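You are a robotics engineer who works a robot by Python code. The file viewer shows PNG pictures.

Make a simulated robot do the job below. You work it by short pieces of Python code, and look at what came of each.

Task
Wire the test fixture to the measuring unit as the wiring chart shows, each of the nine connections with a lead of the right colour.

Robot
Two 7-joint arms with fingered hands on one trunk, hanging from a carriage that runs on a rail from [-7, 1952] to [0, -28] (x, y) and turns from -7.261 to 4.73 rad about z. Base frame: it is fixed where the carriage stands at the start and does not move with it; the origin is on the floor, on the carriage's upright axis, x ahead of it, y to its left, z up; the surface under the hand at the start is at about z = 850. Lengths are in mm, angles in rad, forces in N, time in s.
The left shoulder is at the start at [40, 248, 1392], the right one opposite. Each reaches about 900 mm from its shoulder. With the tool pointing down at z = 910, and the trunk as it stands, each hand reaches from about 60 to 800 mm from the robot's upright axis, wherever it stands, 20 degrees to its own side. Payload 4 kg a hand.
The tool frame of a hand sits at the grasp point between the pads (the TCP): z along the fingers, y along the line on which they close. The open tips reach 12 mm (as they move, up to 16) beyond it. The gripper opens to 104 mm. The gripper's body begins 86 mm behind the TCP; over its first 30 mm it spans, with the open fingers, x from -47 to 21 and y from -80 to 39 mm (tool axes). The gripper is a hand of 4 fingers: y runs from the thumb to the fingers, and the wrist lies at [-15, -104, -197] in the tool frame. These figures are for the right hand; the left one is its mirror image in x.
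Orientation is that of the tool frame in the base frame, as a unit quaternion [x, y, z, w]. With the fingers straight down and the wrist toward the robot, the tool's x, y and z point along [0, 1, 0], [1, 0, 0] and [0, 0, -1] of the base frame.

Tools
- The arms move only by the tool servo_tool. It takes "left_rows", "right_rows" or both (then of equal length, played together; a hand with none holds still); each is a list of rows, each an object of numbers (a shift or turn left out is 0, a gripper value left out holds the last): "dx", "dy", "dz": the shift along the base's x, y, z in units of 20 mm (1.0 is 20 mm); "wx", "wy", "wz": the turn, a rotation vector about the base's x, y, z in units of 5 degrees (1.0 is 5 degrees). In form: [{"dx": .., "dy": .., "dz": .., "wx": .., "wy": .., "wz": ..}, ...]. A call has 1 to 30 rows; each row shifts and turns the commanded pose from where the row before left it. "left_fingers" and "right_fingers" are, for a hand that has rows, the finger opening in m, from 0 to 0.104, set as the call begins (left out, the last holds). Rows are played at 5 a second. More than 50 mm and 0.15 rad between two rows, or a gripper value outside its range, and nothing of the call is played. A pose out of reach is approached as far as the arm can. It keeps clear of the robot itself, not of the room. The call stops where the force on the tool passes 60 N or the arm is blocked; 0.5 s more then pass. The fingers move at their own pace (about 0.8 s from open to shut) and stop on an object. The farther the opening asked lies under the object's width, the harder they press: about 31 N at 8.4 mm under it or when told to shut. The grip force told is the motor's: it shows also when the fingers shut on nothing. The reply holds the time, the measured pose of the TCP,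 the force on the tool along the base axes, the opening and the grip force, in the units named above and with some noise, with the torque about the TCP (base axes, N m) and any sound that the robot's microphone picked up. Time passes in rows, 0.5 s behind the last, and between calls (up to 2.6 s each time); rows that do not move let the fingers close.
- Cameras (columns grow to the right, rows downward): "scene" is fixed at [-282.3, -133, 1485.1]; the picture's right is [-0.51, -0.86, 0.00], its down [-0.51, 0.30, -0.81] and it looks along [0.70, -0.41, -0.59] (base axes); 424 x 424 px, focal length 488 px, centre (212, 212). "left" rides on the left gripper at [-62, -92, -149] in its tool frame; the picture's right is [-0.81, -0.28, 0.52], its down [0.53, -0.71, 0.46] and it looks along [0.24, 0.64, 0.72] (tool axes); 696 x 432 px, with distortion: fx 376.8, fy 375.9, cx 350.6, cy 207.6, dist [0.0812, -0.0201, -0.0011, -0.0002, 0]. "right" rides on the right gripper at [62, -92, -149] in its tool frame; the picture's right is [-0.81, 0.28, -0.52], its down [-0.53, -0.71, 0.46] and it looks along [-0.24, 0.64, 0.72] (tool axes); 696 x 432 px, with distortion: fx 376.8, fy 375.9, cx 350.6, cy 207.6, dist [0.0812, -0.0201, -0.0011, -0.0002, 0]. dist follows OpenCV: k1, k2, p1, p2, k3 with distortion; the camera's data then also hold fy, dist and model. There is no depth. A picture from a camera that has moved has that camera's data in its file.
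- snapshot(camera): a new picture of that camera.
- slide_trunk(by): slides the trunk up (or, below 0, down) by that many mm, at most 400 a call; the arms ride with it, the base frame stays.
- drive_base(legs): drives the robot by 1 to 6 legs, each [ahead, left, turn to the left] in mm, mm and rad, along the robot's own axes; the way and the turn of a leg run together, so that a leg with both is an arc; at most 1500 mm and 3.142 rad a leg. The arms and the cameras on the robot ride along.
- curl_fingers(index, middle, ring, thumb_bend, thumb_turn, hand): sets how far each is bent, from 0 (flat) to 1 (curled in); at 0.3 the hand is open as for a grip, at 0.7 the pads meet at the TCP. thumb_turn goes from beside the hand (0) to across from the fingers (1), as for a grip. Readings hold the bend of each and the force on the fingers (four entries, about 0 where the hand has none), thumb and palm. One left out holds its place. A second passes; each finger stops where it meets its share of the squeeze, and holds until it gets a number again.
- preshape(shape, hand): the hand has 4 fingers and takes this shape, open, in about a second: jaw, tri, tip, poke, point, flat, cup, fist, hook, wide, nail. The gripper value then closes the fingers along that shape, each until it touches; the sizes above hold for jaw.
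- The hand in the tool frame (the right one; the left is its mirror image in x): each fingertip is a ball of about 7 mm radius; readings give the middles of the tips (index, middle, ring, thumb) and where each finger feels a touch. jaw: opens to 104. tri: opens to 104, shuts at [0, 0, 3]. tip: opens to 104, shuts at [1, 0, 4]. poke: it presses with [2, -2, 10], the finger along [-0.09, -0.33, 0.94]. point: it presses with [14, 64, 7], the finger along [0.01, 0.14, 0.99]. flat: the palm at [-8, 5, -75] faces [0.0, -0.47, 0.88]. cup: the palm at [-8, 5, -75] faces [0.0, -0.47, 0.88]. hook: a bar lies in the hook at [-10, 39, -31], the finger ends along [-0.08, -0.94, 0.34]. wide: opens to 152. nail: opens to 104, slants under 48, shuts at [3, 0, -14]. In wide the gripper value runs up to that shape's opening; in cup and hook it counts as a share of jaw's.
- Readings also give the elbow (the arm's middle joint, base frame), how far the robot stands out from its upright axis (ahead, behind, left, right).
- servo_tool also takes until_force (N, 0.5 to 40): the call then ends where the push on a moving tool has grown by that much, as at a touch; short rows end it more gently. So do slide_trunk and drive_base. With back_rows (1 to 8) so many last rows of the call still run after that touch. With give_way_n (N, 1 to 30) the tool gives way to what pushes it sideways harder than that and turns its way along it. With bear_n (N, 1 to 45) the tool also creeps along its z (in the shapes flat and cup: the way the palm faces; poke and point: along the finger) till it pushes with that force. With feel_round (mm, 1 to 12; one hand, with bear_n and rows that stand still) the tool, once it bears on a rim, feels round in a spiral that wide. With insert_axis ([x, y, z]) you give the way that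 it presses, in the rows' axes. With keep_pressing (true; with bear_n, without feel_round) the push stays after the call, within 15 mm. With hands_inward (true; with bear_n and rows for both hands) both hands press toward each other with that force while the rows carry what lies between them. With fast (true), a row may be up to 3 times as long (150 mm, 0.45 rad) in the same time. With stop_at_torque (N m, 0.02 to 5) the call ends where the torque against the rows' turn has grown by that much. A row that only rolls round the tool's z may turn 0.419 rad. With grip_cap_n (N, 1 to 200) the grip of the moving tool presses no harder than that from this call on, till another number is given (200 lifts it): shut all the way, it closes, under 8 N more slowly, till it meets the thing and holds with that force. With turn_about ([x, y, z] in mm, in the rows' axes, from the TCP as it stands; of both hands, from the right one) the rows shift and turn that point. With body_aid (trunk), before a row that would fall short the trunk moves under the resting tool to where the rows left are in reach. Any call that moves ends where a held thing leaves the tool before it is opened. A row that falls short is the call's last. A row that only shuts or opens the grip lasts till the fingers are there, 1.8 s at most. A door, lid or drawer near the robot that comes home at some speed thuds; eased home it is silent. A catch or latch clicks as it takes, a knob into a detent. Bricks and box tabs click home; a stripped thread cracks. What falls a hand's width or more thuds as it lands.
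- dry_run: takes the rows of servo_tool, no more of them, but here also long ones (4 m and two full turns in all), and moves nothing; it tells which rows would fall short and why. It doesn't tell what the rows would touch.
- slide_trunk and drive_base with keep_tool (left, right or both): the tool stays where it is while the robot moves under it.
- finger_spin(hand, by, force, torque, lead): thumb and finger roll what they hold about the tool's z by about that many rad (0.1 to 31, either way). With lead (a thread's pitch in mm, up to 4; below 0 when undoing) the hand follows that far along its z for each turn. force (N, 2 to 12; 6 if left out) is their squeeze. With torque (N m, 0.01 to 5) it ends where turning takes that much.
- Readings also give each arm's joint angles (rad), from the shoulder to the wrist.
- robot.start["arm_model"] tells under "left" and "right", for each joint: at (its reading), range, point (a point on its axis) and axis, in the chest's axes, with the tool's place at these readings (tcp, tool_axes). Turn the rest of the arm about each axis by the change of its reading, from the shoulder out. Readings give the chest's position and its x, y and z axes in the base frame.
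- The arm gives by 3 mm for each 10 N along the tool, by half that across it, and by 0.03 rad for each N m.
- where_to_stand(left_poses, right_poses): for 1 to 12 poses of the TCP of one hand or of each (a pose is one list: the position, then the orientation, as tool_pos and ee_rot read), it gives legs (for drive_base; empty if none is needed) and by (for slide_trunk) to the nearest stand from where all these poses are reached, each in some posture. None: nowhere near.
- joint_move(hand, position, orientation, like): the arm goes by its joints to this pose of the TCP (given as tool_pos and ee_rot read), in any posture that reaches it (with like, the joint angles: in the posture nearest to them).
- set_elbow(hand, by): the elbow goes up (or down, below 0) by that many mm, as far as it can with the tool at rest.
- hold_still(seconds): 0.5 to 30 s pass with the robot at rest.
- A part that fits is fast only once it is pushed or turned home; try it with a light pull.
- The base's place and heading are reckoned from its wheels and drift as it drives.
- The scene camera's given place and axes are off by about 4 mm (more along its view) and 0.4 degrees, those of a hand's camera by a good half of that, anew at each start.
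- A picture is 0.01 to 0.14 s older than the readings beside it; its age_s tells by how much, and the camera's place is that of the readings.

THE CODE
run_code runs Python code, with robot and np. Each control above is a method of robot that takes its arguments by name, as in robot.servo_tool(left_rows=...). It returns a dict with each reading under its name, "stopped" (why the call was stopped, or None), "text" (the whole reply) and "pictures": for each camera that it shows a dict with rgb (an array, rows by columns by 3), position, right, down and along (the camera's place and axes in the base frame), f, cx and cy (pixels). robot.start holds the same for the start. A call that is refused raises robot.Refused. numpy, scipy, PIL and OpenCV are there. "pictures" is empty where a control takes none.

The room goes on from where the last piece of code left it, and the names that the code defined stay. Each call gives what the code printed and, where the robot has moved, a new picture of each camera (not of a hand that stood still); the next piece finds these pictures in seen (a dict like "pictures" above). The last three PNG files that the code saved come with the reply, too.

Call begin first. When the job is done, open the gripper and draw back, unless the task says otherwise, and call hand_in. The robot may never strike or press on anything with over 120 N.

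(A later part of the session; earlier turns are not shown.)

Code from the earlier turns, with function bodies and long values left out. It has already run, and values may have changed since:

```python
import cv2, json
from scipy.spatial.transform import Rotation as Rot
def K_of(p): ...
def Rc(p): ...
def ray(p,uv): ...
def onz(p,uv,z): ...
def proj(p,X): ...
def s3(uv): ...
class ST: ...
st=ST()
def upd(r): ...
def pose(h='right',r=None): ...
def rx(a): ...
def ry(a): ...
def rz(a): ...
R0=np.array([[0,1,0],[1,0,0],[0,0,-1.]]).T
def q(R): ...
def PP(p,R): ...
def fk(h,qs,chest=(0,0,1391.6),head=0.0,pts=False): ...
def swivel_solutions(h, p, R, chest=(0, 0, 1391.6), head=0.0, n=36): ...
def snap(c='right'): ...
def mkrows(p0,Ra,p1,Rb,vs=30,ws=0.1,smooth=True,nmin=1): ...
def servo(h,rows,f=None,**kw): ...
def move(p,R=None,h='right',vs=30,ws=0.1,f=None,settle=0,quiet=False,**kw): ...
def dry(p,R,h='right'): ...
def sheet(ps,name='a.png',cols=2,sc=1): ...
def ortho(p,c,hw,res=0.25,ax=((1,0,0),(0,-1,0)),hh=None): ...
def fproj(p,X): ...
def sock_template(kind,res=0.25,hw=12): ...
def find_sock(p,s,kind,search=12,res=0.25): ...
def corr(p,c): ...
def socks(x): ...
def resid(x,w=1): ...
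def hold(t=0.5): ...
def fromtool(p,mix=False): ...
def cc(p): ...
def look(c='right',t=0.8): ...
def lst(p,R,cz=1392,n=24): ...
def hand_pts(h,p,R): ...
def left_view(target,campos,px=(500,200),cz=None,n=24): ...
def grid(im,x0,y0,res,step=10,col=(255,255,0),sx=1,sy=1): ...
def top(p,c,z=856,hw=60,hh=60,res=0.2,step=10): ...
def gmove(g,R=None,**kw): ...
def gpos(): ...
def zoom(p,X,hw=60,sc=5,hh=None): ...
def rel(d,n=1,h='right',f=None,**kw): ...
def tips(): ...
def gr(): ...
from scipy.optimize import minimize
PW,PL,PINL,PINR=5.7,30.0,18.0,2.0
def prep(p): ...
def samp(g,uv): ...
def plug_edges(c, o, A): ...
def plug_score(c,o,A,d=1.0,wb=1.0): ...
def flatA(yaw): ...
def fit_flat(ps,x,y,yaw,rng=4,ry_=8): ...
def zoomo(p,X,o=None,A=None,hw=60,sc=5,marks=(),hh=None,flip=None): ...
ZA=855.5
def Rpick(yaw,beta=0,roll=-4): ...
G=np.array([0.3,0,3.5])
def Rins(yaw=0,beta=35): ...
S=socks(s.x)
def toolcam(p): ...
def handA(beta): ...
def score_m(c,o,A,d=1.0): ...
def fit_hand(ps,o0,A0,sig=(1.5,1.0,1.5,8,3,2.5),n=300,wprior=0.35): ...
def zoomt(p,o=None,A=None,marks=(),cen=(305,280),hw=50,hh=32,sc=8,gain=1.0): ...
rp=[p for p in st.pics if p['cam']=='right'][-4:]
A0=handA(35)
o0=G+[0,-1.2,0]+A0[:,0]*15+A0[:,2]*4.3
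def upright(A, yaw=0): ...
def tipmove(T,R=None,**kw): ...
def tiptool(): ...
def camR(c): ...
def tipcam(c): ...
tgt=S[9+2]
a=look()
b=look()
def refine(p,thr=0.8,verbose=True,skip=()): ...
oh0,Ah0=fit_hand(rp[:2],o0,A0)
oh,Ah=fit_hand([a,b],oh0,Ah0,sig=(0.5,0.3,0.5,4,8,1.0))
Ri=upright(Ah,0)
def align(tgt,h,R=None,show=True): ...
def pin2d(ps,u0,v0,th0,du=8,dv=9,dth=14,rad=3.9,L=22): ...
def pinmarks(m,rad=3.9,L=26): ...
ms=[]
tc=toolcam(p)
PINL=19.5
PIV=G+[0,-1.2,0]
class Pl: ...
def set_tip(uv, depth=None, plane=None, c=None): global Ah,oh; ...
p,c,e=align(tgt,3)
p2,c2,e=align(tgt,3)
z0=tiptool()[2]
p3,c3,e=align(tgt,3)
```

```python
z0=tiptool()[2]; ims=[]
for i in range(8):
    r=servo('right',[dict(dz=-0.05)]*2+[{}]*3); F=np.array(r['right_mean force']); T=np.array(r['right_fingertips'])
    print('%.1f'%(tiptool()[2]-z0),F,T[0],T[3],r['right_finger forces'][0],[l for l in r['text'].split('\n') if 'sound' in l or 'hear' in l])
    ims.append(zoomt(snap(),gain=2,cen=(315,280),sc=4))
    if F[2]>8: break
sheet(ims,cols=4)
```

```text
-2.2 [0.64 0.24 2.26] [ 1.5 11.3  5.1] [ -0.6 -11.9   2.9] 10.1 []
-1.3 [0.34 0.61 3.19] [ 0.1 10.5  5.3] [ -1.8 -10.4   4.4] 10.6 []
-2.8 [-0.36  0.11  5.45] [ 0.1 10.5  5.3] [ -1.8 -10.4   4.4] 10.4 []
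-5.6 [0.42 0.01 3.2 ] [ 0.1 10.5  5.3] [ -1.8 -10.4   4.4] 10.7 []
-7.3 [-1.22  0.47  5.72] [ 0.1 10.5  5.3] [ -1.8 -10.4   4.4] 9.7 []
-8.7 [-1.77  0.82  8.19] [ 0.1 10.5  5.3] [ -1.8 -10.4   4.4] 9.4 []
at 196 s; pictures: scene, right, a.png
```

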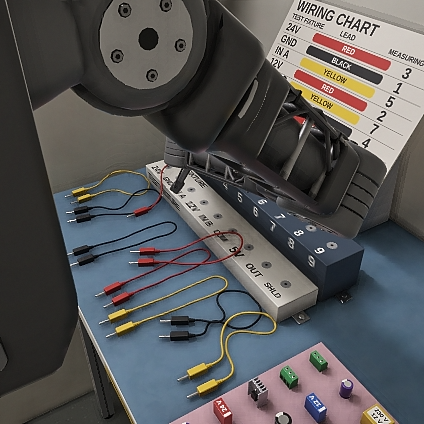

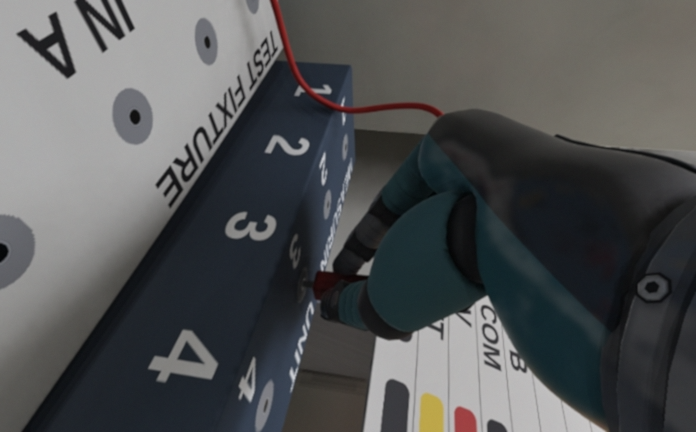

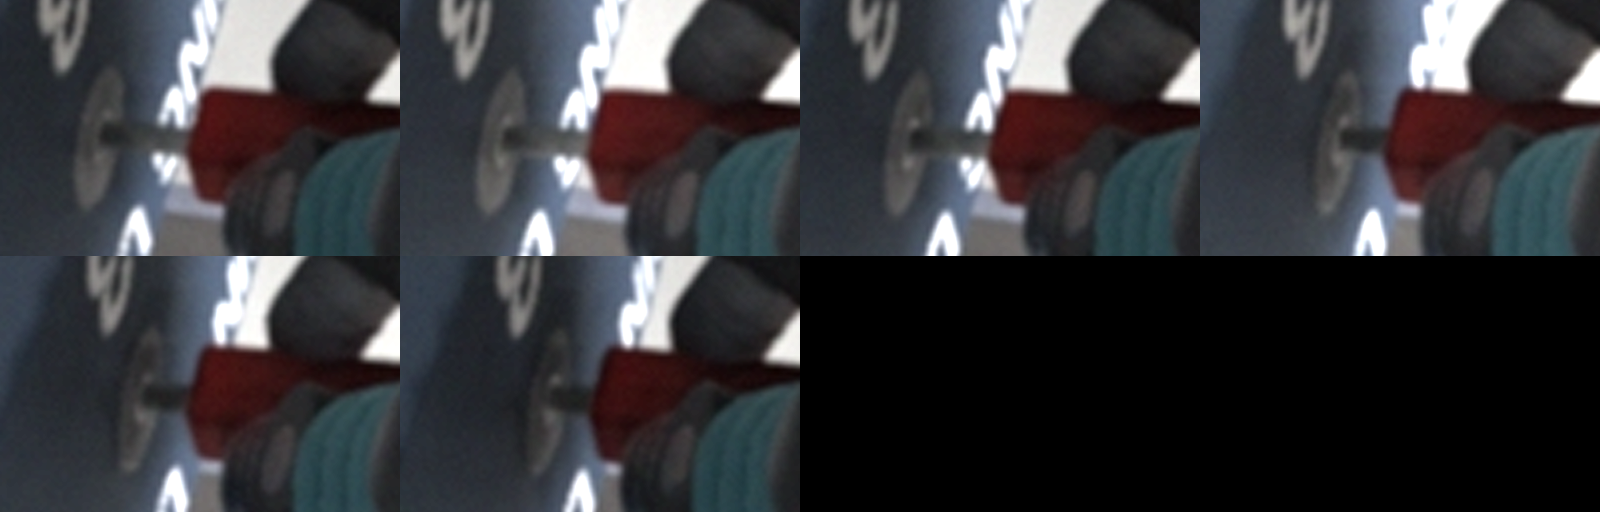

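```python
ims=[]
for i in range(8):
    d=np.clip(F[:2]*0.35,-0.7,0.7)
    r=servo('right',[dict(dx=d[0]/40,dy=d[1]/40,dz=-0.05)]*2+[{}]*3); F=np.array(r['right_mean force']); T=np.array(r['right_fingertips'])
    print('%.1f'%(tiptool()[2]-z0),F,T[0],T[3],r['right_finger forces'][0],[l for l in r['text'].split('\n') if 'sound' in l or 'hear' in l])
    ims.append(zoomt(snap(),gain=2,cen=(315,280),sc=4))
    if F[2]>13: break
sheet(ims,cols=4)
```

```text
-9.9 [-1.42  0.69  7.83] [ 0.1 10.5  5.3] [ -1.8 -10.4   4.4] 9.7 []
-11.2 [-1.95  0.92  8.96] [ 0.1 10.5  5.3] [ -3.  -11.1   4. ] 9.3 []
-13.4 [-2.63  0.54 10.28] [ 0.1 10.5  5.3] [ -3.  -11.1   4. ] 9.2 []
-13.9 [-1.6   0.19 10.47] [ 0.1 10.5  5.3] [ -0.9 -10.8   3.6] 9.7 []
-14.7 [-0.39 -0.19 10.2 ] [ 0.1 10.5  5.3] [  0.3 -11.1   3.6] 10.5 []
-19.4 [0.65 0.11 8.22] [ 1.5 10.2  4.7] [  0.3 -11.1   3.6] 10.9 ['heard: snap']
-20.2 [-1.53  0.42 11.06] [ 1.5 10.2  4.7] [ -1.5 -10.8   4.2] 9.9 []
-20.7 [-0.35  0.47 12.39] [ 1.5 10.2  4.7] [ -1.2 -10.7   3.5] 10.7 []
at 205 s; pictures: scene, right, a.png
```

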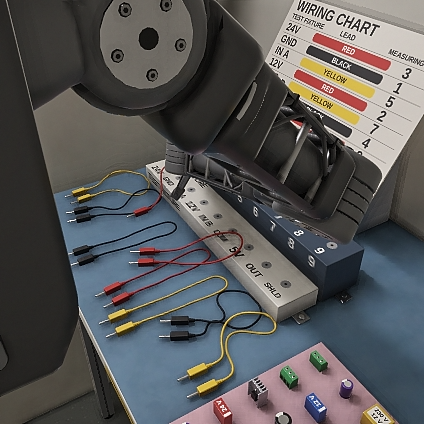

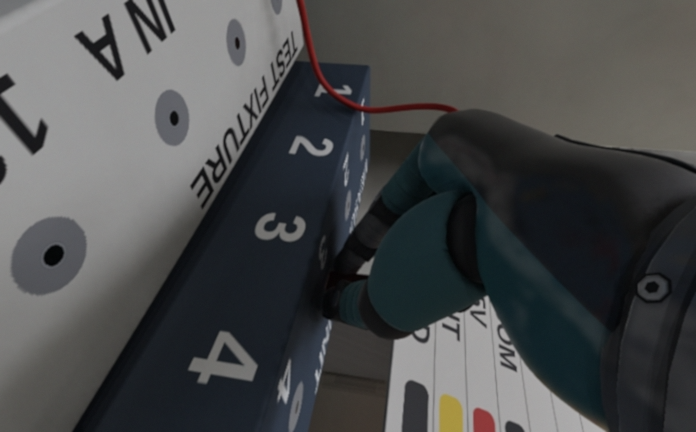

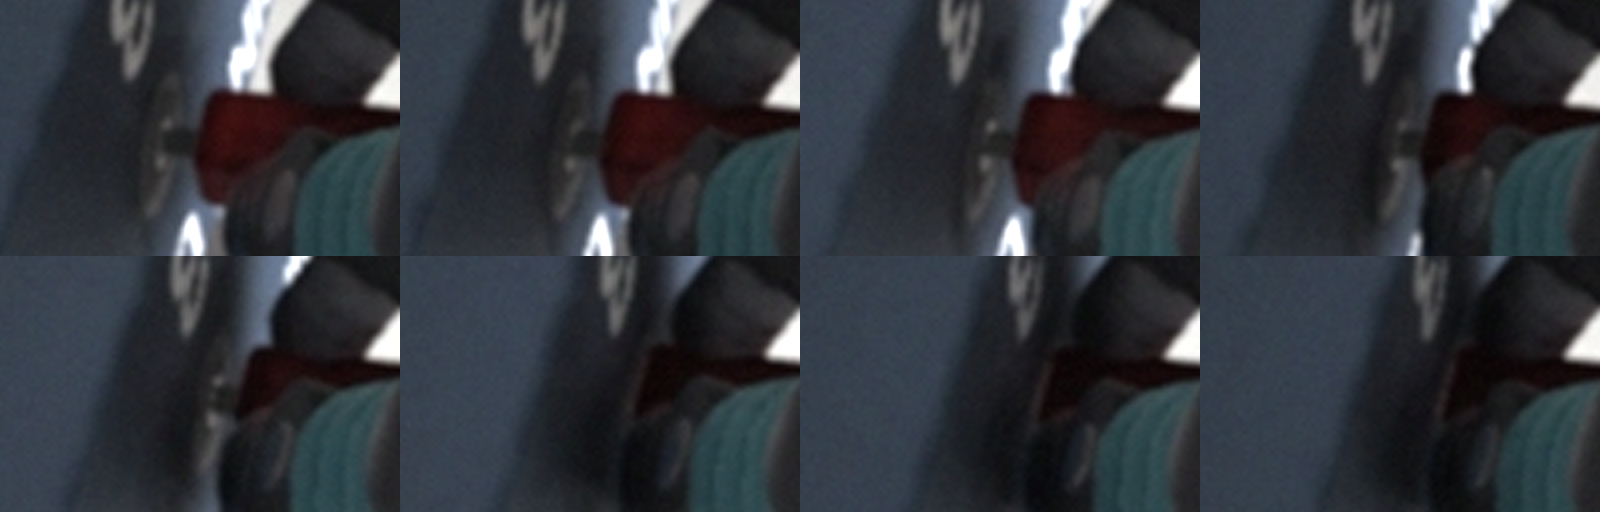

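```python
rel((0,0,3),2); gr()
servo('right',[{}]*3,0.026); gr()
R=pose()[1]
rel(-R[:,2]*35,4,until_force=4); a=look(); gr()
rel((-25,35,25),4,until_force=4); b=look(); gr(); l=snap('left')
sheet([a,b,l['rgb'][::-1,::-1]])
```

```text
open 0.8 grip 9.0 [10.8, 0.0, 0.0, 0.1, 12.1, 0.1] tips [ 1.5 10.2  4.7] [ -7.9  -2.6 -57.2] [ -1.2 -10.7   3.5] [[0.0, 6.6, 5.2], None, None, [0.3, -5.7, 4.6]] F [0.8, -0.7, 8.9]
open 27.1 grip 0.1 [0.0, 0.0, 0.0, 0.1, 1.0, 0.1] tips [-0.5 21.3  3.7] [ -9.   -4.5 -48.8] [ -0.3 -21.2   3.1] [None, None, None, [3.5, -24.9, 12.0]] F [0.32, -0.23, 1.26]
open 26.7 grip 0.1 [0.1, 0.0, 0.0, 0.0, 0.1, 0.0] tips [-0.5 21.3  3.7] [ -9.   -4.5 -48.8] [  0.1 -20.7   3. ] None F [0.03, -0.28, 0.07]
open 26.7 grip 0.2 [0.0, 0.0, 0.0, 0.1, 0.0, 0.1] tips [-0.5 21.3  3.7] [ -9.   -4.5 -48.8] [  0.1 -20.7   3. ] None F [-0.21, 0.12, -0.02]
at 215 s; pictures: scene, right, a.png
```

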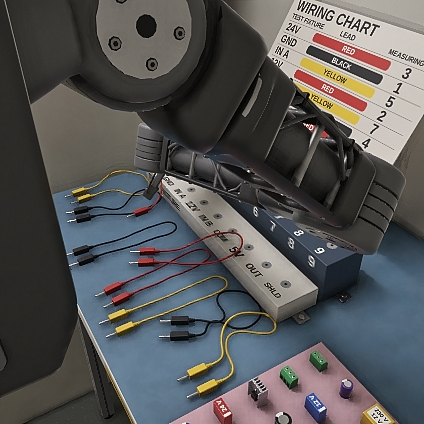

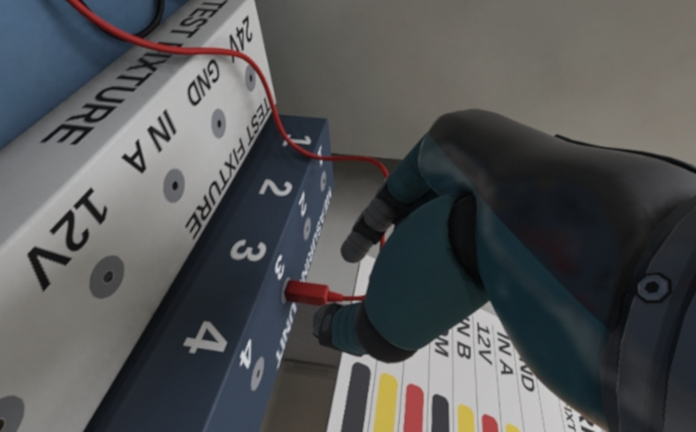

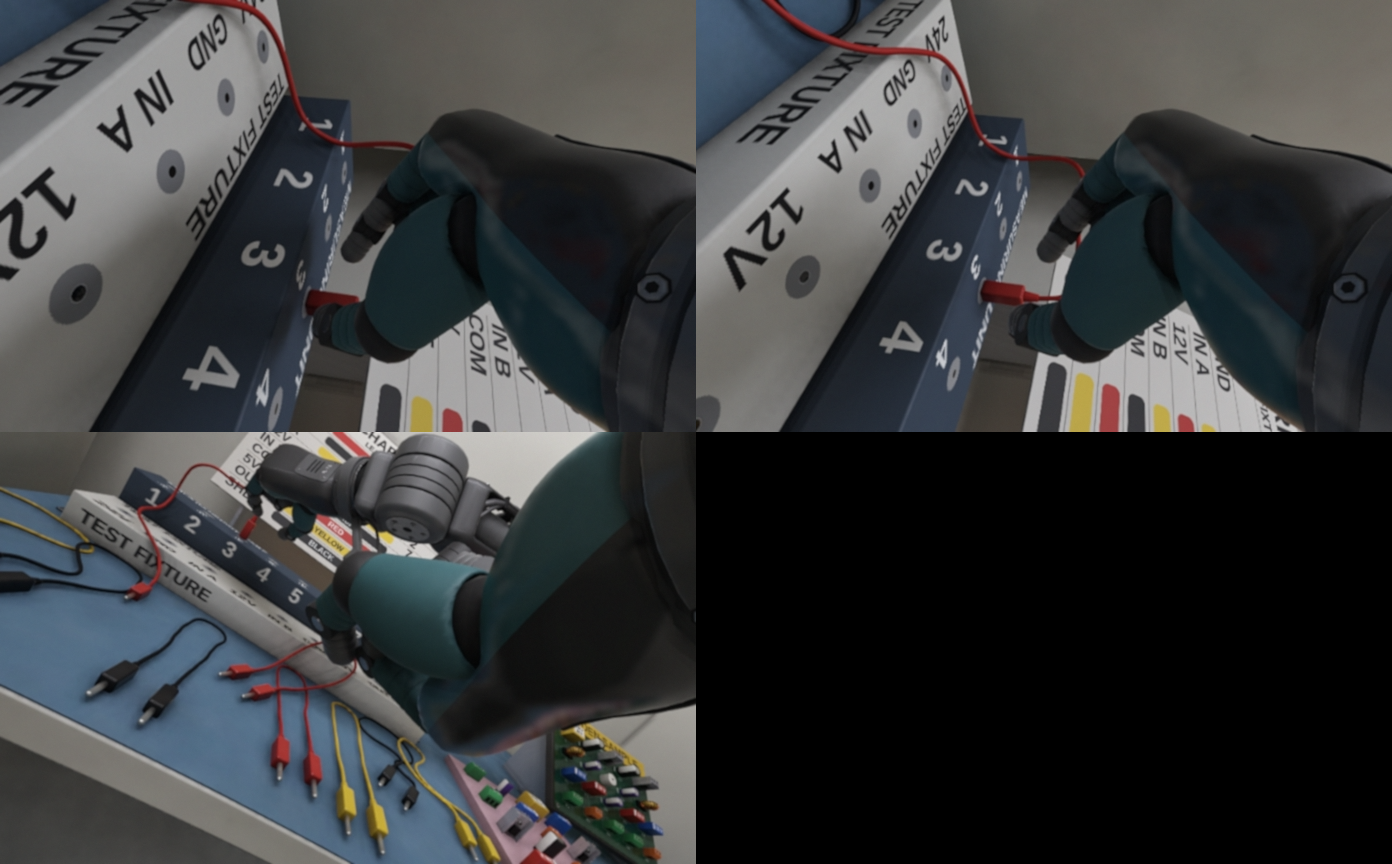

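```python
move((470,-470,1010),Rins(0)); move((490,-450,960),Rpick(0,0,0),f=0.02); a=look()
sheet([top(a,(530,-420),hw=110,hh=110,res=0.3,step=20)],cols=1)
```

```text
right at [ 468.7 -468.7 1012.9] err [-1.3  1.3  2.9] 0.31 deg F [0.3, -0.3, -0.5] q [-0.1   0.76 -0.28  2.   -0.39 -1.36  0.26] el [44.7, -461.8, 1150.0]
right at [ 491.6 -450.6  958.1] err [ 1.6 -0.6 -1.9] 0.16 deg F [0.2, 0.0, 0.4] q [-0.15  0.77  0.08  1.78  0.71 -0.98  0.1 ] el [34.7, -476.5, 1157.7]
at 219 s; pictures: scene, right, a.png
```

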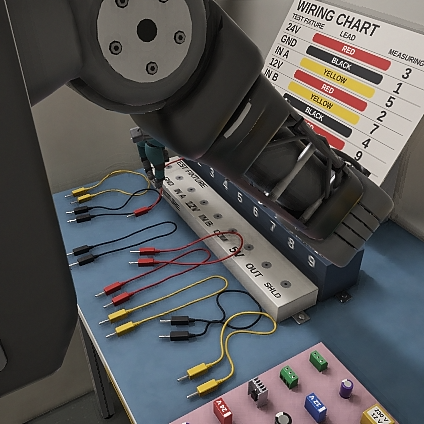

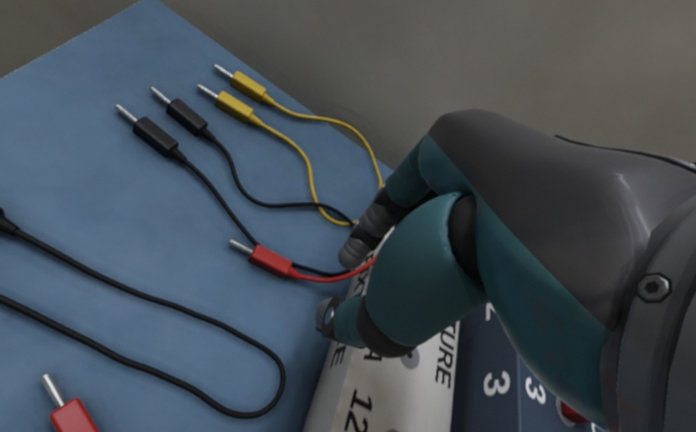

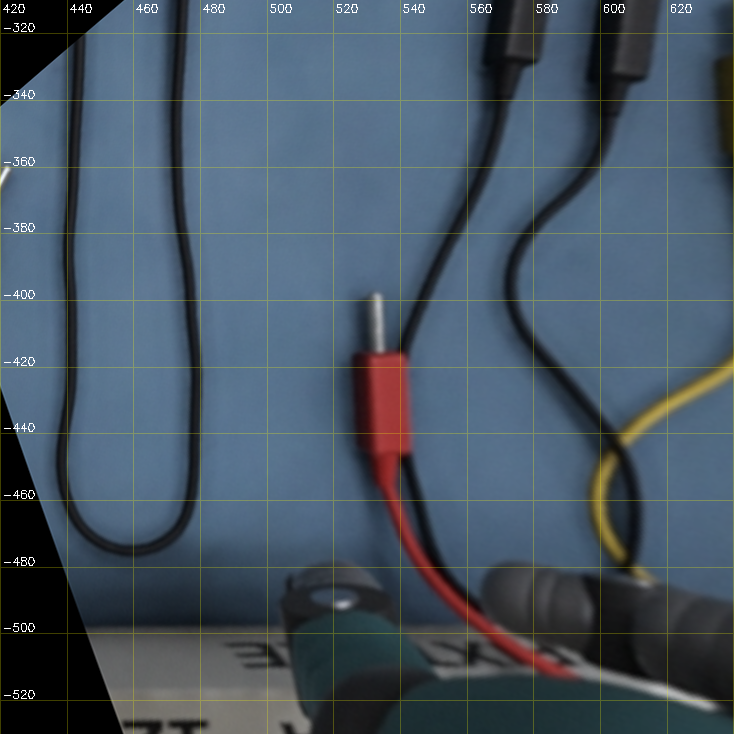

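```python
PINL=19.0
def fit_free(ps,x,y,yaw,z=None,pitch=0,sig=(3,3,2,12,6,6),n=400):
    cs=[]
    for p in ps: prep(p); cs.append(cc(p))
    sig=np.array(sig); A0=flatA(yaw)@Rot.from_rotvec([0,np.radians(pitch),0]).as_matrix(); c0=np.array([x,y,z or ZA])
    def mk(v):
        A=A0@Rot.from_rotvec(np.radians(v[3:6]*sig[3:])).as_matrix(); return c0+v[:3]*sig[:3]+A[:,0]*15,A
    def f(v,d=1.0):
        o,A=mk(v); return -sum(plug_score(c,o,A,d) for c in cs)/len(cs)+0.25*(v[:6]**2).sum()
    rs=np.random.RandomState(1); T=rs.normal(0,0.8,(n,6)); T[0]=0; sc=np.array([f(t,1.6) for t in T]); res=[]
    for t in T[np.argsort(sc)[:4]]:
        res.append(minimize(f,t,method='Nelder-Mead',options=dict(xatol=0.02,fatol=0.02,maxfev=600,initial_simplex=t+np.r_[np.zeros((1,6)),0.5*np.eye(6)])))
    b=min(res,key=lambda r:r.fun); o,A=mk(b.x)
    print('free fit',np.round([r.fun for r in res],1),'centre',o-15*A[:,0],'yaw %.1f pin-up %.1f roll %.1f'%(np.degrees(np.arctan2(-A[0,0],A[1,0])),np.degrees(np.arcsin(A[2,0])),np.degrees(np.arcsin(A[2,1]))))
    return o,A
gmove((530,-445,925),Rpick(0,30,0)); b=look(); l=snap('left')
v,o,A,sc=fit_flat([a,b],533,-431,2); print(v,sc)
o2,A2=fit_free([a,b],*v)
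sheet([zoomo(a,o,o2,A2,hw=45,sc=6),zoomo(b,o,o2,A2,hw=45,sc=6),zoomo(l,o,hw=30,sc=9)],cols=3)
```

```text
right at [ 529.  -447.2  927.2] err [-1.   -0.19 -0.68] 0.28 deg F [-0.3, 0.0, 0.2] q [ 0.09  0.67  0.1   1.27  1.35 -1.01 -0.32] el [95.5, -451.6, 1142.5]
[ 534.16 -432.1     1.95] 41.76145847231363
free fit [-43.9 -42.7 -42.6 -42.7] centre [ 535.77 -430.98  853.48] yaw -6.1 pin-up -14.4 roll -6.6
at 222 s; pictures: scene, right, a.png
```

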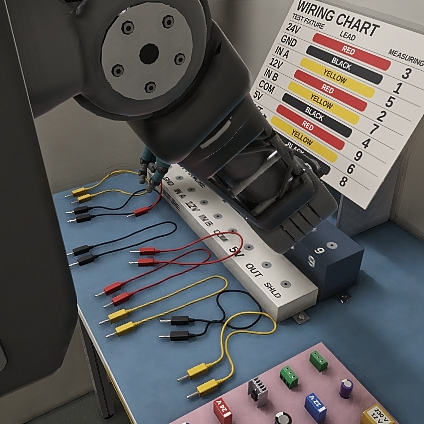

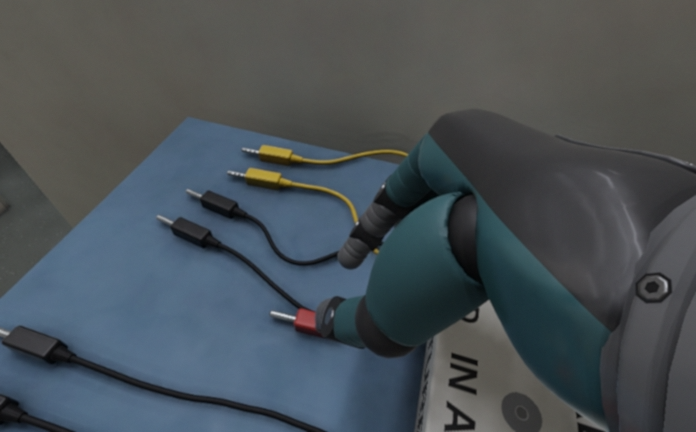

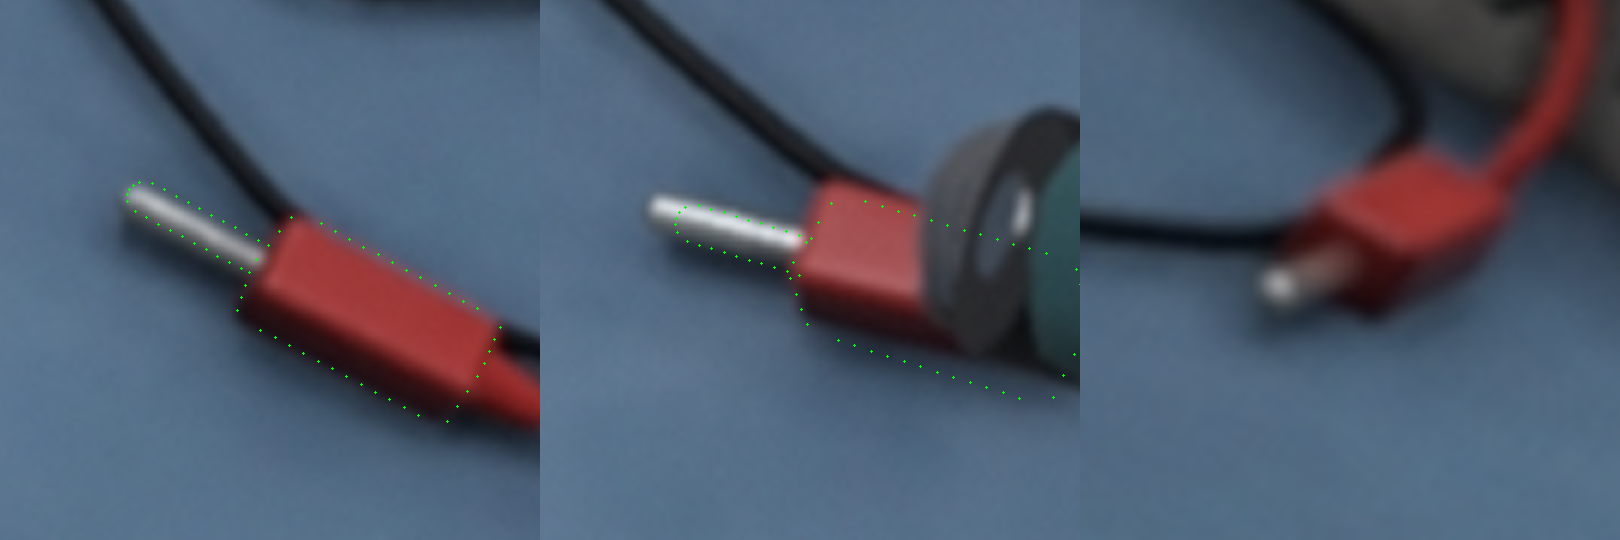

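```python
HMO=np.zeros((432,696),np.uint8)  # hand mask, pinch open about 19 mm
cv2.fillPoly(HMO,[np.array([(311,312),(317,298),(338,292),(364,290),(368,252),(352,271),(338,270),(334,256),(348,232),(385,185),(440,110),(696,110),(696,432),(560,432),(490,300),(400,358),(360,348),(315,335)])],1)
def plug_score(c,o,A,d=1.0,wb=1.0):
    g=prep(c); P,N,Wt,Q,M,ax=plug_edges(c,o,A)
    def vis(P):
        ok=(P[:,0]>1)&(P[:,0]<694)&(P[:,1]>1)&(P[:,1]<430)
        if c.get('cam')!='right': return ok*1.0
        return ok*(1-HMO[np.clip(P[:,1].round().astype(int),0,431),np.clip(P[:,0].round().astype(int),0,695)])
    eb=np.linalg.norm(samp(g,P+d*N)-samp(g,P-d*N),axis=1); ep=np.linalg.norm(samp(g,Q+d*M)-samp(g,Q-d*M),axis=1)
    wp=np.r_[np.ones(20),np.full(5,2.0)]
    return wb*((np.tanh(eb/45)-0.3)*Wt*vis(P)).sum()+((np.tanh(ep/45)-0.3)*wp*vis(Q)).sum()
GB=18.0
def hover(x,y,yaw,beta=35,roll=3,z=874,dx=0):
    Rp=Rpick(yaw,beta,roll); A=flatA(yaw); g=np.array([x,y,0])+A[:,0]*(15-GB)+A[:,1]*dx
    if gpos()[2]>z+25: gmove((g[0],g[1],z+25),Rp,f=0.019,quiet=True)
    r=gmove((g[0],g[1],z),Rp,f=0.019,vs=12,quiet=True,until_force=6)
    p=look(); v,o,A,sc=fit_flat([p],x,y,yaw,rng=3.5,ry_=6)
    pc,R=camR(cc(p)); gc=pc+R@G; g=o-A[:,0]*GB+A[:,1]*dx
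    Pl.v=v; Pl.d=g-gc; Pl.beta=beta; Pl.roll=roll; Pl.yaw=yaw
    print('plug',v,'score %.1f'%sc,'shift',Pl.d,'gpos',gpos(),'gcam',gc)
    return p,o,A
def grab(cap=8):
    d=Pl.d; g=gpos()
    gmove((g[0]+d[0],g[1]+d[1],g[2]-4),Rpick(Pl.v[2],Pl.beta,Pl.roll),vs=3,ws=0.03,quiet=True)
    r=rel((0,0,862-gpos()[2]),3,until_force=4)
    r=servo('right',[{}]*8,bear_n=4); gr(); print('down',gpos())
    a=snap()
    r=servo('right',[{}]*8,0.0,grip_cap_n=5,bear_n=4); gr(); print('shut',gpos())
    b=snap(); Pl.Rg=pose()[1]; Pl.zg=gpos()[2]
    r=rel((0,0,12),4); r=servo('right',[{}]*5,0.0,grip_cap_n=cap); gr()
    c=snap()
    return a,b,c
p,o,A=hover(534,-432,2)
sheet([zoomo(p,o,o,A)],cols=1)
```

```text
plug [ 534.83 -430.82    2.28] score 25.4 shift [  0.23   1.17 -19.73] gpos [ 535.08 -433.85  874.61] gcam [ 534.72 -434.99  875.23]
at 226 s; pictures: scene, right, a.png
```

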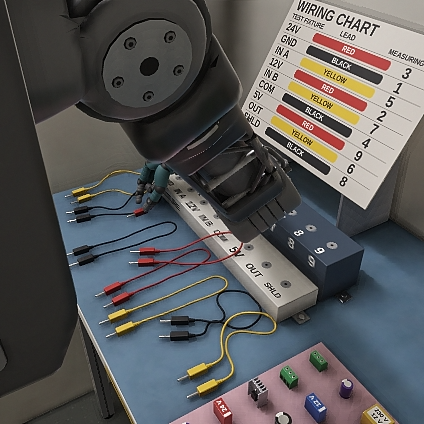

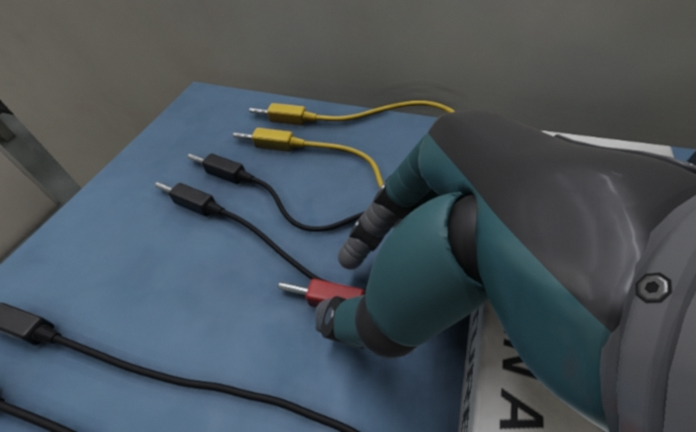

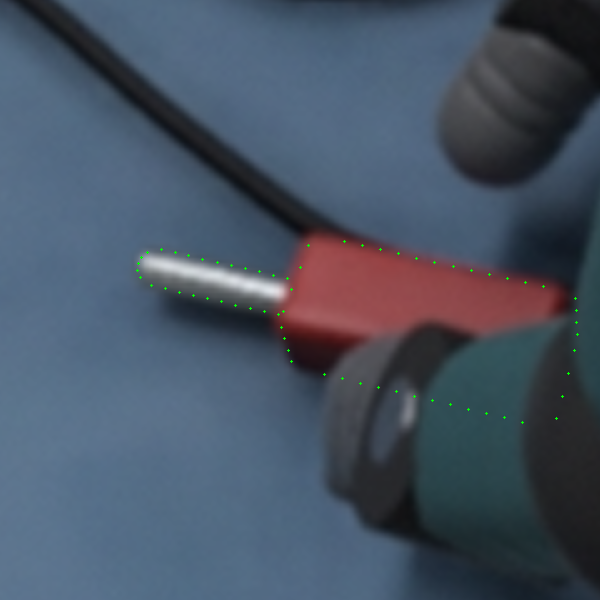

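```python
a,b,c=grab(); l=snap('left')
sheet([zoomt(x,cen=(325,285),hw=60,hh=45,sc=5) for x in (a,b,c)]+[zoomo(l,gpos(),hw=40,sc=7,hh=32)])
```

```text
open 18.3 grip 0.1 [3.1, 0.1, 2.9, 0.0, 0.1, 0.0] tips [-0.4 15.5  3.7] [ -9.3  -3.8 -47. ] [ -0.6 -16.8   2.9] [[-5.0, 17.5, 10.8], None, [-37.5, 26.3, -60.2], None] F [0.08, 1.17, 3.8]
down [ 535.89 -432.48  859.99]
open 3.1 grip 5.2 [10.5, 0.0, 1.3, 0.1, 6.7, 0.0] tips [ 1.3 10.8  4.9] [ -9.1  -2.6 -57.3] [  0.3 -11.6   2. ] [[-1.2, 8.4, 7.4], None, [-37.0, 24.1, -59.7], [0.1, -6.0, 4.0]] F [1.43, 0.82, 4.93]
shut [ 535.58 -432.97  859.4 ]
open 2.9 grip 3.2 [5.5, 0.0, 0.0, 0.1, 5.5, 0.0] tips [ 1.3 10.8  4.9] [ -8.2  -3.1 -53.4] [ -0.3 -12.3   3.6] [[1.5, 5.2, 5.4], None, None, [0.1, -6.0, 4.2]] F [0.11, -0.06, -0.23]
at 234 s; pictures: scene, right, a.png
```

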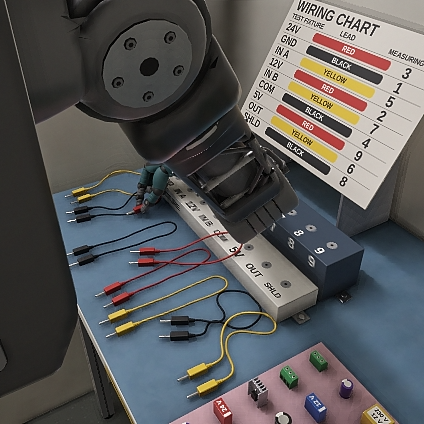

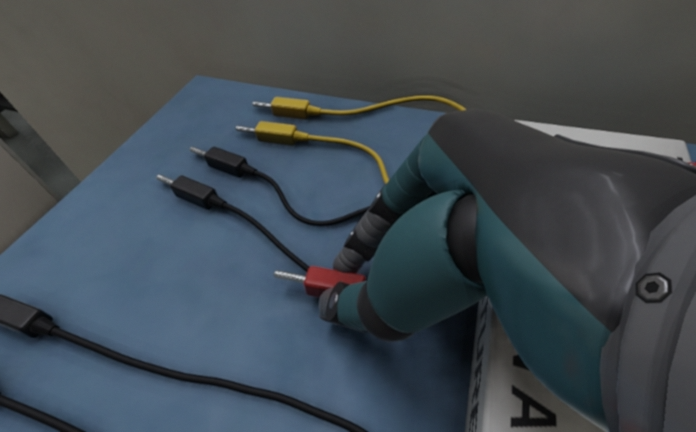

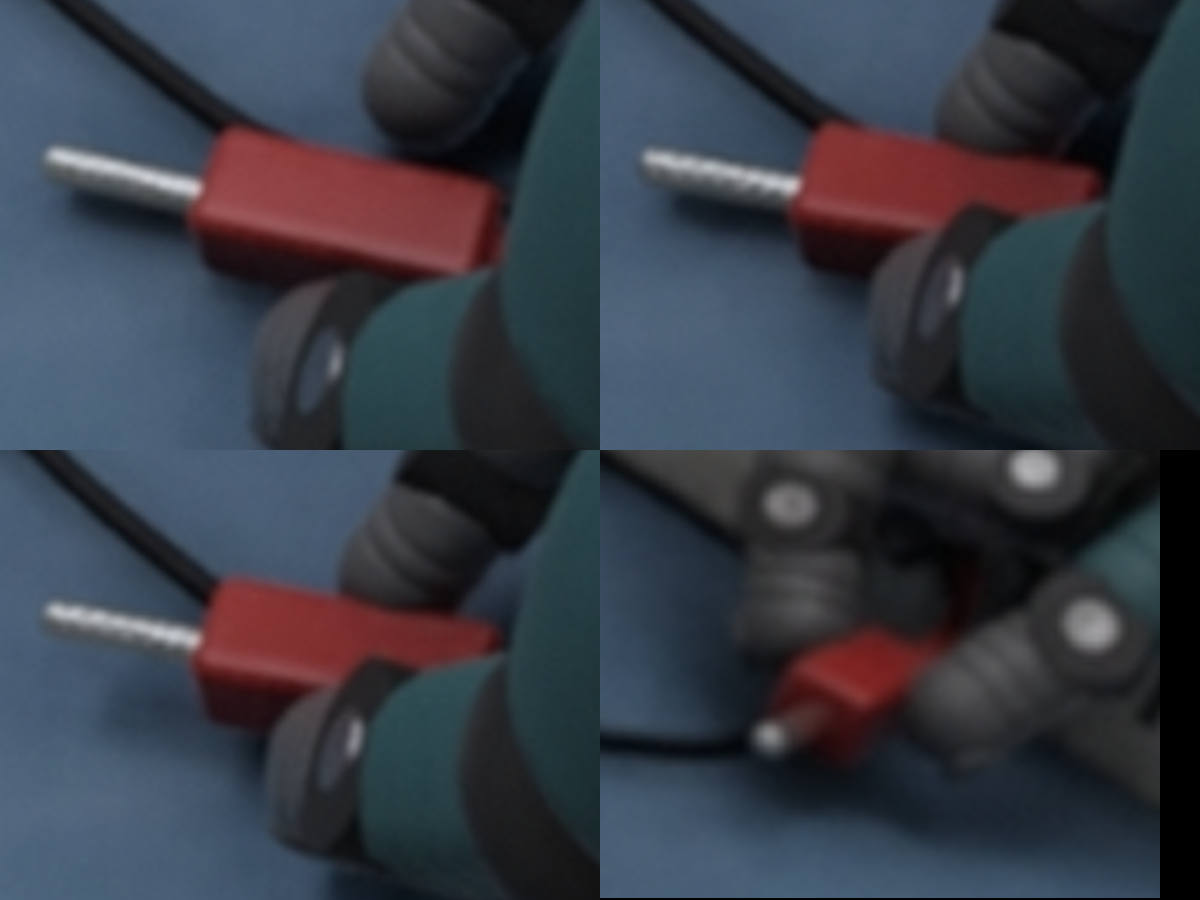

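```python
def init_plug(b,c):
    A=Pl.Rg.T@flatA(Pl.v[2]); a=A[:,0]; y=np.array([0,1.,0]); y=y-a*(a@y); y/=np.linalg.norm(y); Pl.A0=np.array([a,y,np.cross(a,y)]).T
    up=Pl.Rg.T@[0,0,1]; tc=toolcam(b)
    Tn=PIV+a*(GB+PINL-PINR)-up*3.9; uv=fproj(tc,Tn)[0]; u2=fproj(tc,Tn-a*10)[0]; th=np.degrees(np.arctan2(*(u2-uv)[::-1]))
    m,sc=pin2d([b],uv[0],uv[1],th,du=7,dv=7,dth=8); m[0]-=0.7
    d=ray(tc,[m[:2]])[0]; t=((PIV-up*3.9-tc['position'])@up)/(d@up); T=tc['position']+d*t
    # blend with the nominal place (the plug is centred between the pads)
    tn=(Tn-tc['position'])@d; t=0.6*t+0.4*tn; Pl.T0=tc['position']+d*t; Pl.d0=t; Pl.m=m
    print('nominal',Tn,'seen',T,'used',Pl.T0,m,round(sc,1))
    m,sc=pin2d([c],*m,du=4,dv=5,dth=8); m[0]-=0.7; upd_tip(m)
def upd_tip(m):
    tc=toolcam(rp[0]); d=ray(tc,[m[:2]])[0]; Wm=np.diag([1/0.8,1/3.0,1/1.6])@Pl.A0.T
    a=Wm@d; b=Wm@(Pl.T0-tc['position']); Pl.m=np.array(m); set_tip(m[:2],(a@b)/(a@a))
def track(ps,du=2.5,dv=6,dth=8):
    m,sc=pin2d(ps,*Pl.m,du=du,dv=dv,dth=dth); print('pin',m,'was',Pl.m,'score %.1f'%sc); return m,sc
init_plug(b,c)
tgt=S[0]; ims=[]
for g,R in [((550,-430,910),rx(5)@R0),((590,-440,940),rx(-30)@R0),((630,-470,965),Rins(0))]:
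    gmove(g,R,vs=15,ws=0.07,quiet=True); p=look(); gr(); m,sc=track([p]); ims.append(zoomt(p,marks=pinmarks(m),gain=1.5,sc=5))
l=snap('left'); sheet(ims+[l['rgb'][::-1,::-1]])
```

```text
nominal [26.86 -0.95 26.62] seen [26.28 -1.14 26.23] used [26.26 -1.08 26.35] [277.67 272.83  14.09] 28.4
tip [25.79 -0.97 26.56] depth 203.5 (first 203.2) reach 34.4 (first 34.6) beta 35.5 yaw 0.3
open 3.4 grip 3.7 [5.6, 0.1, 0.0, 0.0, 5.5, 0.0] tips [ 1.3 10.8  4.9] [ -8.2  -3.1 -53.4] [ -0.9 -10.5   3.2] [[-0.2, 5.8, 5.0], None, None, [-1.1, -5.8, 4.3]] F [-0.06, 0.14, -0.01]
pin [278.47 275.23  11.59] was [278.37 273.23  16.09] score 23.1
open 2.9 grip 3.8 [5.2, 0.1, 0.0, 0.0, 5.2, 0.0] tips [ 1.3 10.8  4.9] [ -8.2  -3.1 -53.4] [ -0.7 -10.9   3.3] [[-0.4, 4.9, 4.4], None, None, [-0.1, -5.9, 4.2]] F [-0.3, -0.12, -0.23]
pin [276.67 272.83  11.59] was [278.37 273.23  16.09] score 25.4
open 2.9 grip 3.6 [5.3, 0.1, 0.0, 0.1, 5.3, 0.0] tips [ 1.3 10.8  4.9] [ -8.2  -3.1 -53.4] [ -0.7 -10.9   3.3] [[1.3, 6.0, 5.0], None, None, [-0.4, -6.0, 4.7]] F [-0.08, -0.06, -0.06]
pin [276.67 272.63  10.59] was [278.37 273.23  16.09] score 20.5
at 243 s; pictures: scene, right, a.png
```

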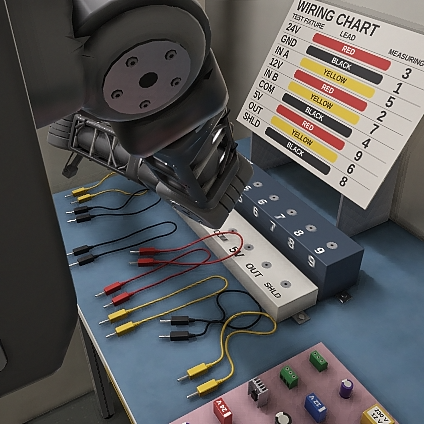

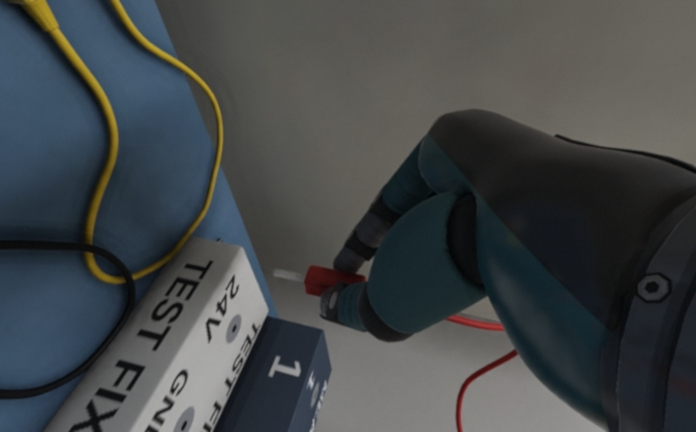

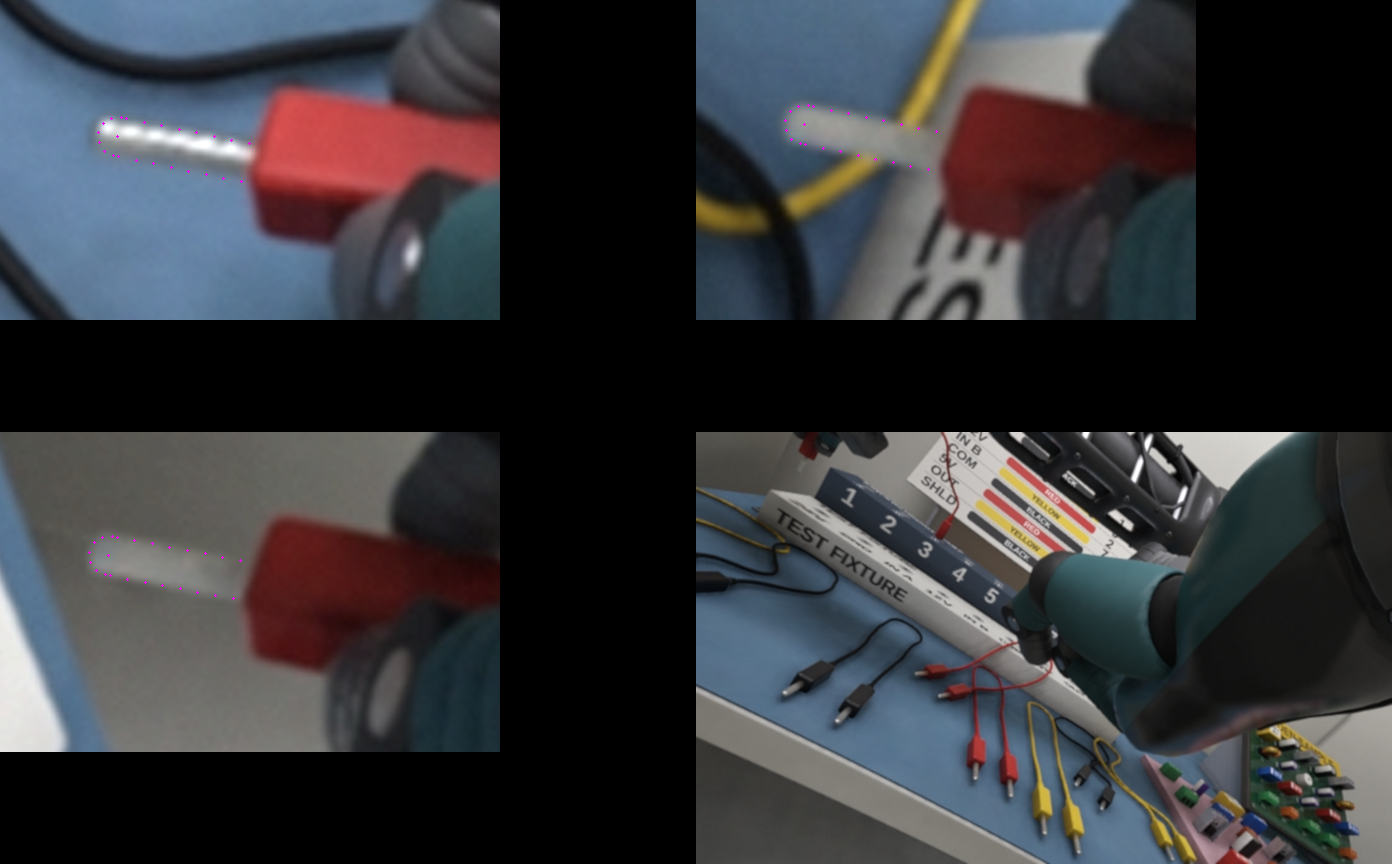

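```python
upd_tip([276.7,272.7,11])
def dz_im(p,c,tgt,gain=1.6,sc=6,extra=()):
    mk=np.r_[fproj(c,np.r_[S,[tipcam(c)*[1,1,0]+[0,0,tgt[2]]]]),pinmarks(Pl.m)]
    return zoomt(p,marks=mk,gain=gain,cen=(290,Pl.m[1]+2),sc=sc,hw=45,hh=28)
def goto_sock(tgt,yaw=0,h=12,vs=15):
    Pl.iyaw=yaw
    r=tipmove(tgt+[0,0,h+15],upright(Ah,yaw),vs=vs,ws=0.07,quiet=True); 
    r=tipmove(tgt+[0,0,h],upright(Ah,yaw),vs=8,quiet=True,until_force=4)
    p=look(); c,ob=refine(p); m,sc=track([p]); print('tip-target',tipcam(c)-tgt); gr()
    return p,c,m
p,c,m=goto_sock(tgt)
sheet([dz_im(p,c,tgt),zoomt(p,marks=pinmarks(m),gain=1.6,sc=6,hw=45,hh=28,cen=(290,275))])
```

```text
tip [26.79 -1.41 26.12] depth 202.7 (first 203.2) reach 34.8 (first 34.6) beta 33.8 yaw -0.4
socks [0, 1] [0.94 0.98] x [ 1.19 -0.67 -1.35  1.26  1.09 -0.29] res [0.25 0.16]
pin [276.8 273.5  11. ] was [276.7 272.7  11. ] score 28.0
tip-target [-0.13  1.71 13.14]
open 1.4 grip 3.3 [5.6, 0.1, 0.0, 0.1, 5.6, 0.0] tips [ 1.3 10.8  4.9] [ -8.2  -3.1 -53.4] [ -0.9 -10.7   4.3] [[-0.1, 6.4, 5.2], None, None, [-0.8, -5.3, 4.4]] F [-0.11, 0.39, -0.03]
at 246 s; pictures: scene, right, a.png
```

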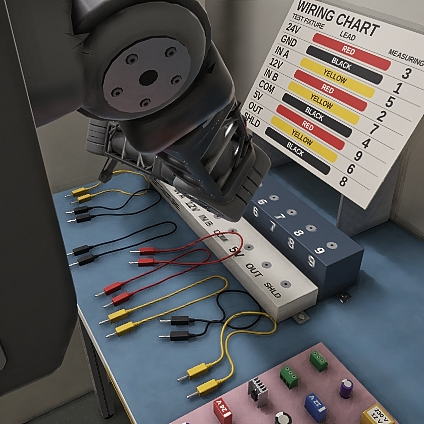

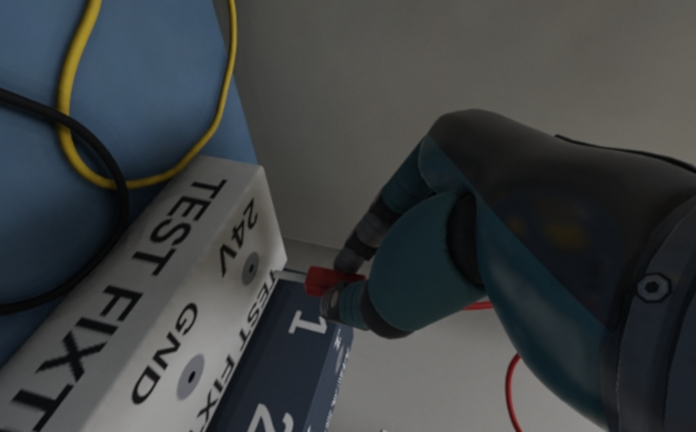

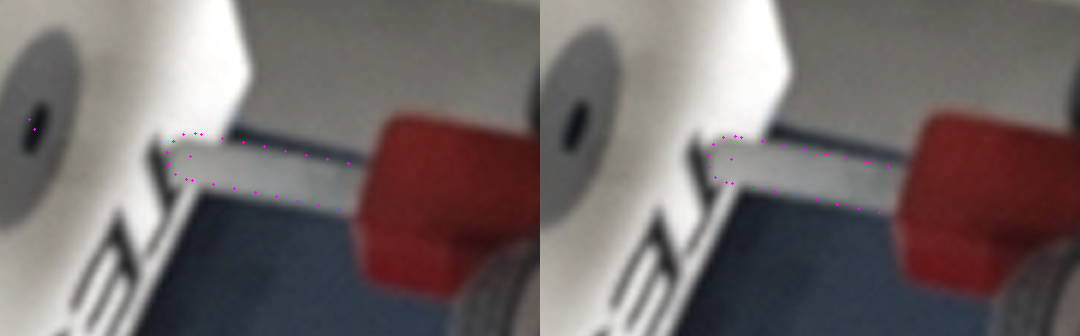

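```python
def enter(tgt,c,depth=5.5):
    e=tipcam(c)-tgt
    tipmove(tiptool()-e+[0,0,4],upright(Ah,Pl.iyaw),vs=4,ws=0.03,quiet=True)
    for i in range(3):
        p=look(); c,ob=refine(p,verbose=False); e=tipcam(c)-tgt; print(' at',e,[o[0] for o in ob])
        if np.hypot(*e[:2])<0.8 or i==2: break
        rel(np.array([0,0,3])-e,2)
    rel((-e[0],-e[1],0),1)
    r=rel((0,0,-e[2]-depth),9,until_force=2.2)
    p3=look(); c3,ob=refine(p3,verbose=False); e=tipcam(c3)-tgt; print(' now',e,[o[0] for o in ob],st.r['right_mean force']); Pl.e=e
    return p,c,p3,c3
upd_tip([276.8,273.8,11])
p,c,p3,c3=enter(tgt,c)
sheet([dz_im(p,c,tgt),dz_im(p3,c3,tgt)])
```

```text
tip [26.44 -1.81 26.32] depth 202.8 (first 203.2) reach 34.7 (first 34.6) beta 34.5 yaw -1.1
 at [0.25 0.53 4.07] [0, 1, 9]
 now [ 0.21 -1.31 -5.72] [0, 1] [0.21, -0.13, 1.39]
at 252 s; pictures: scene, right, a.png
```

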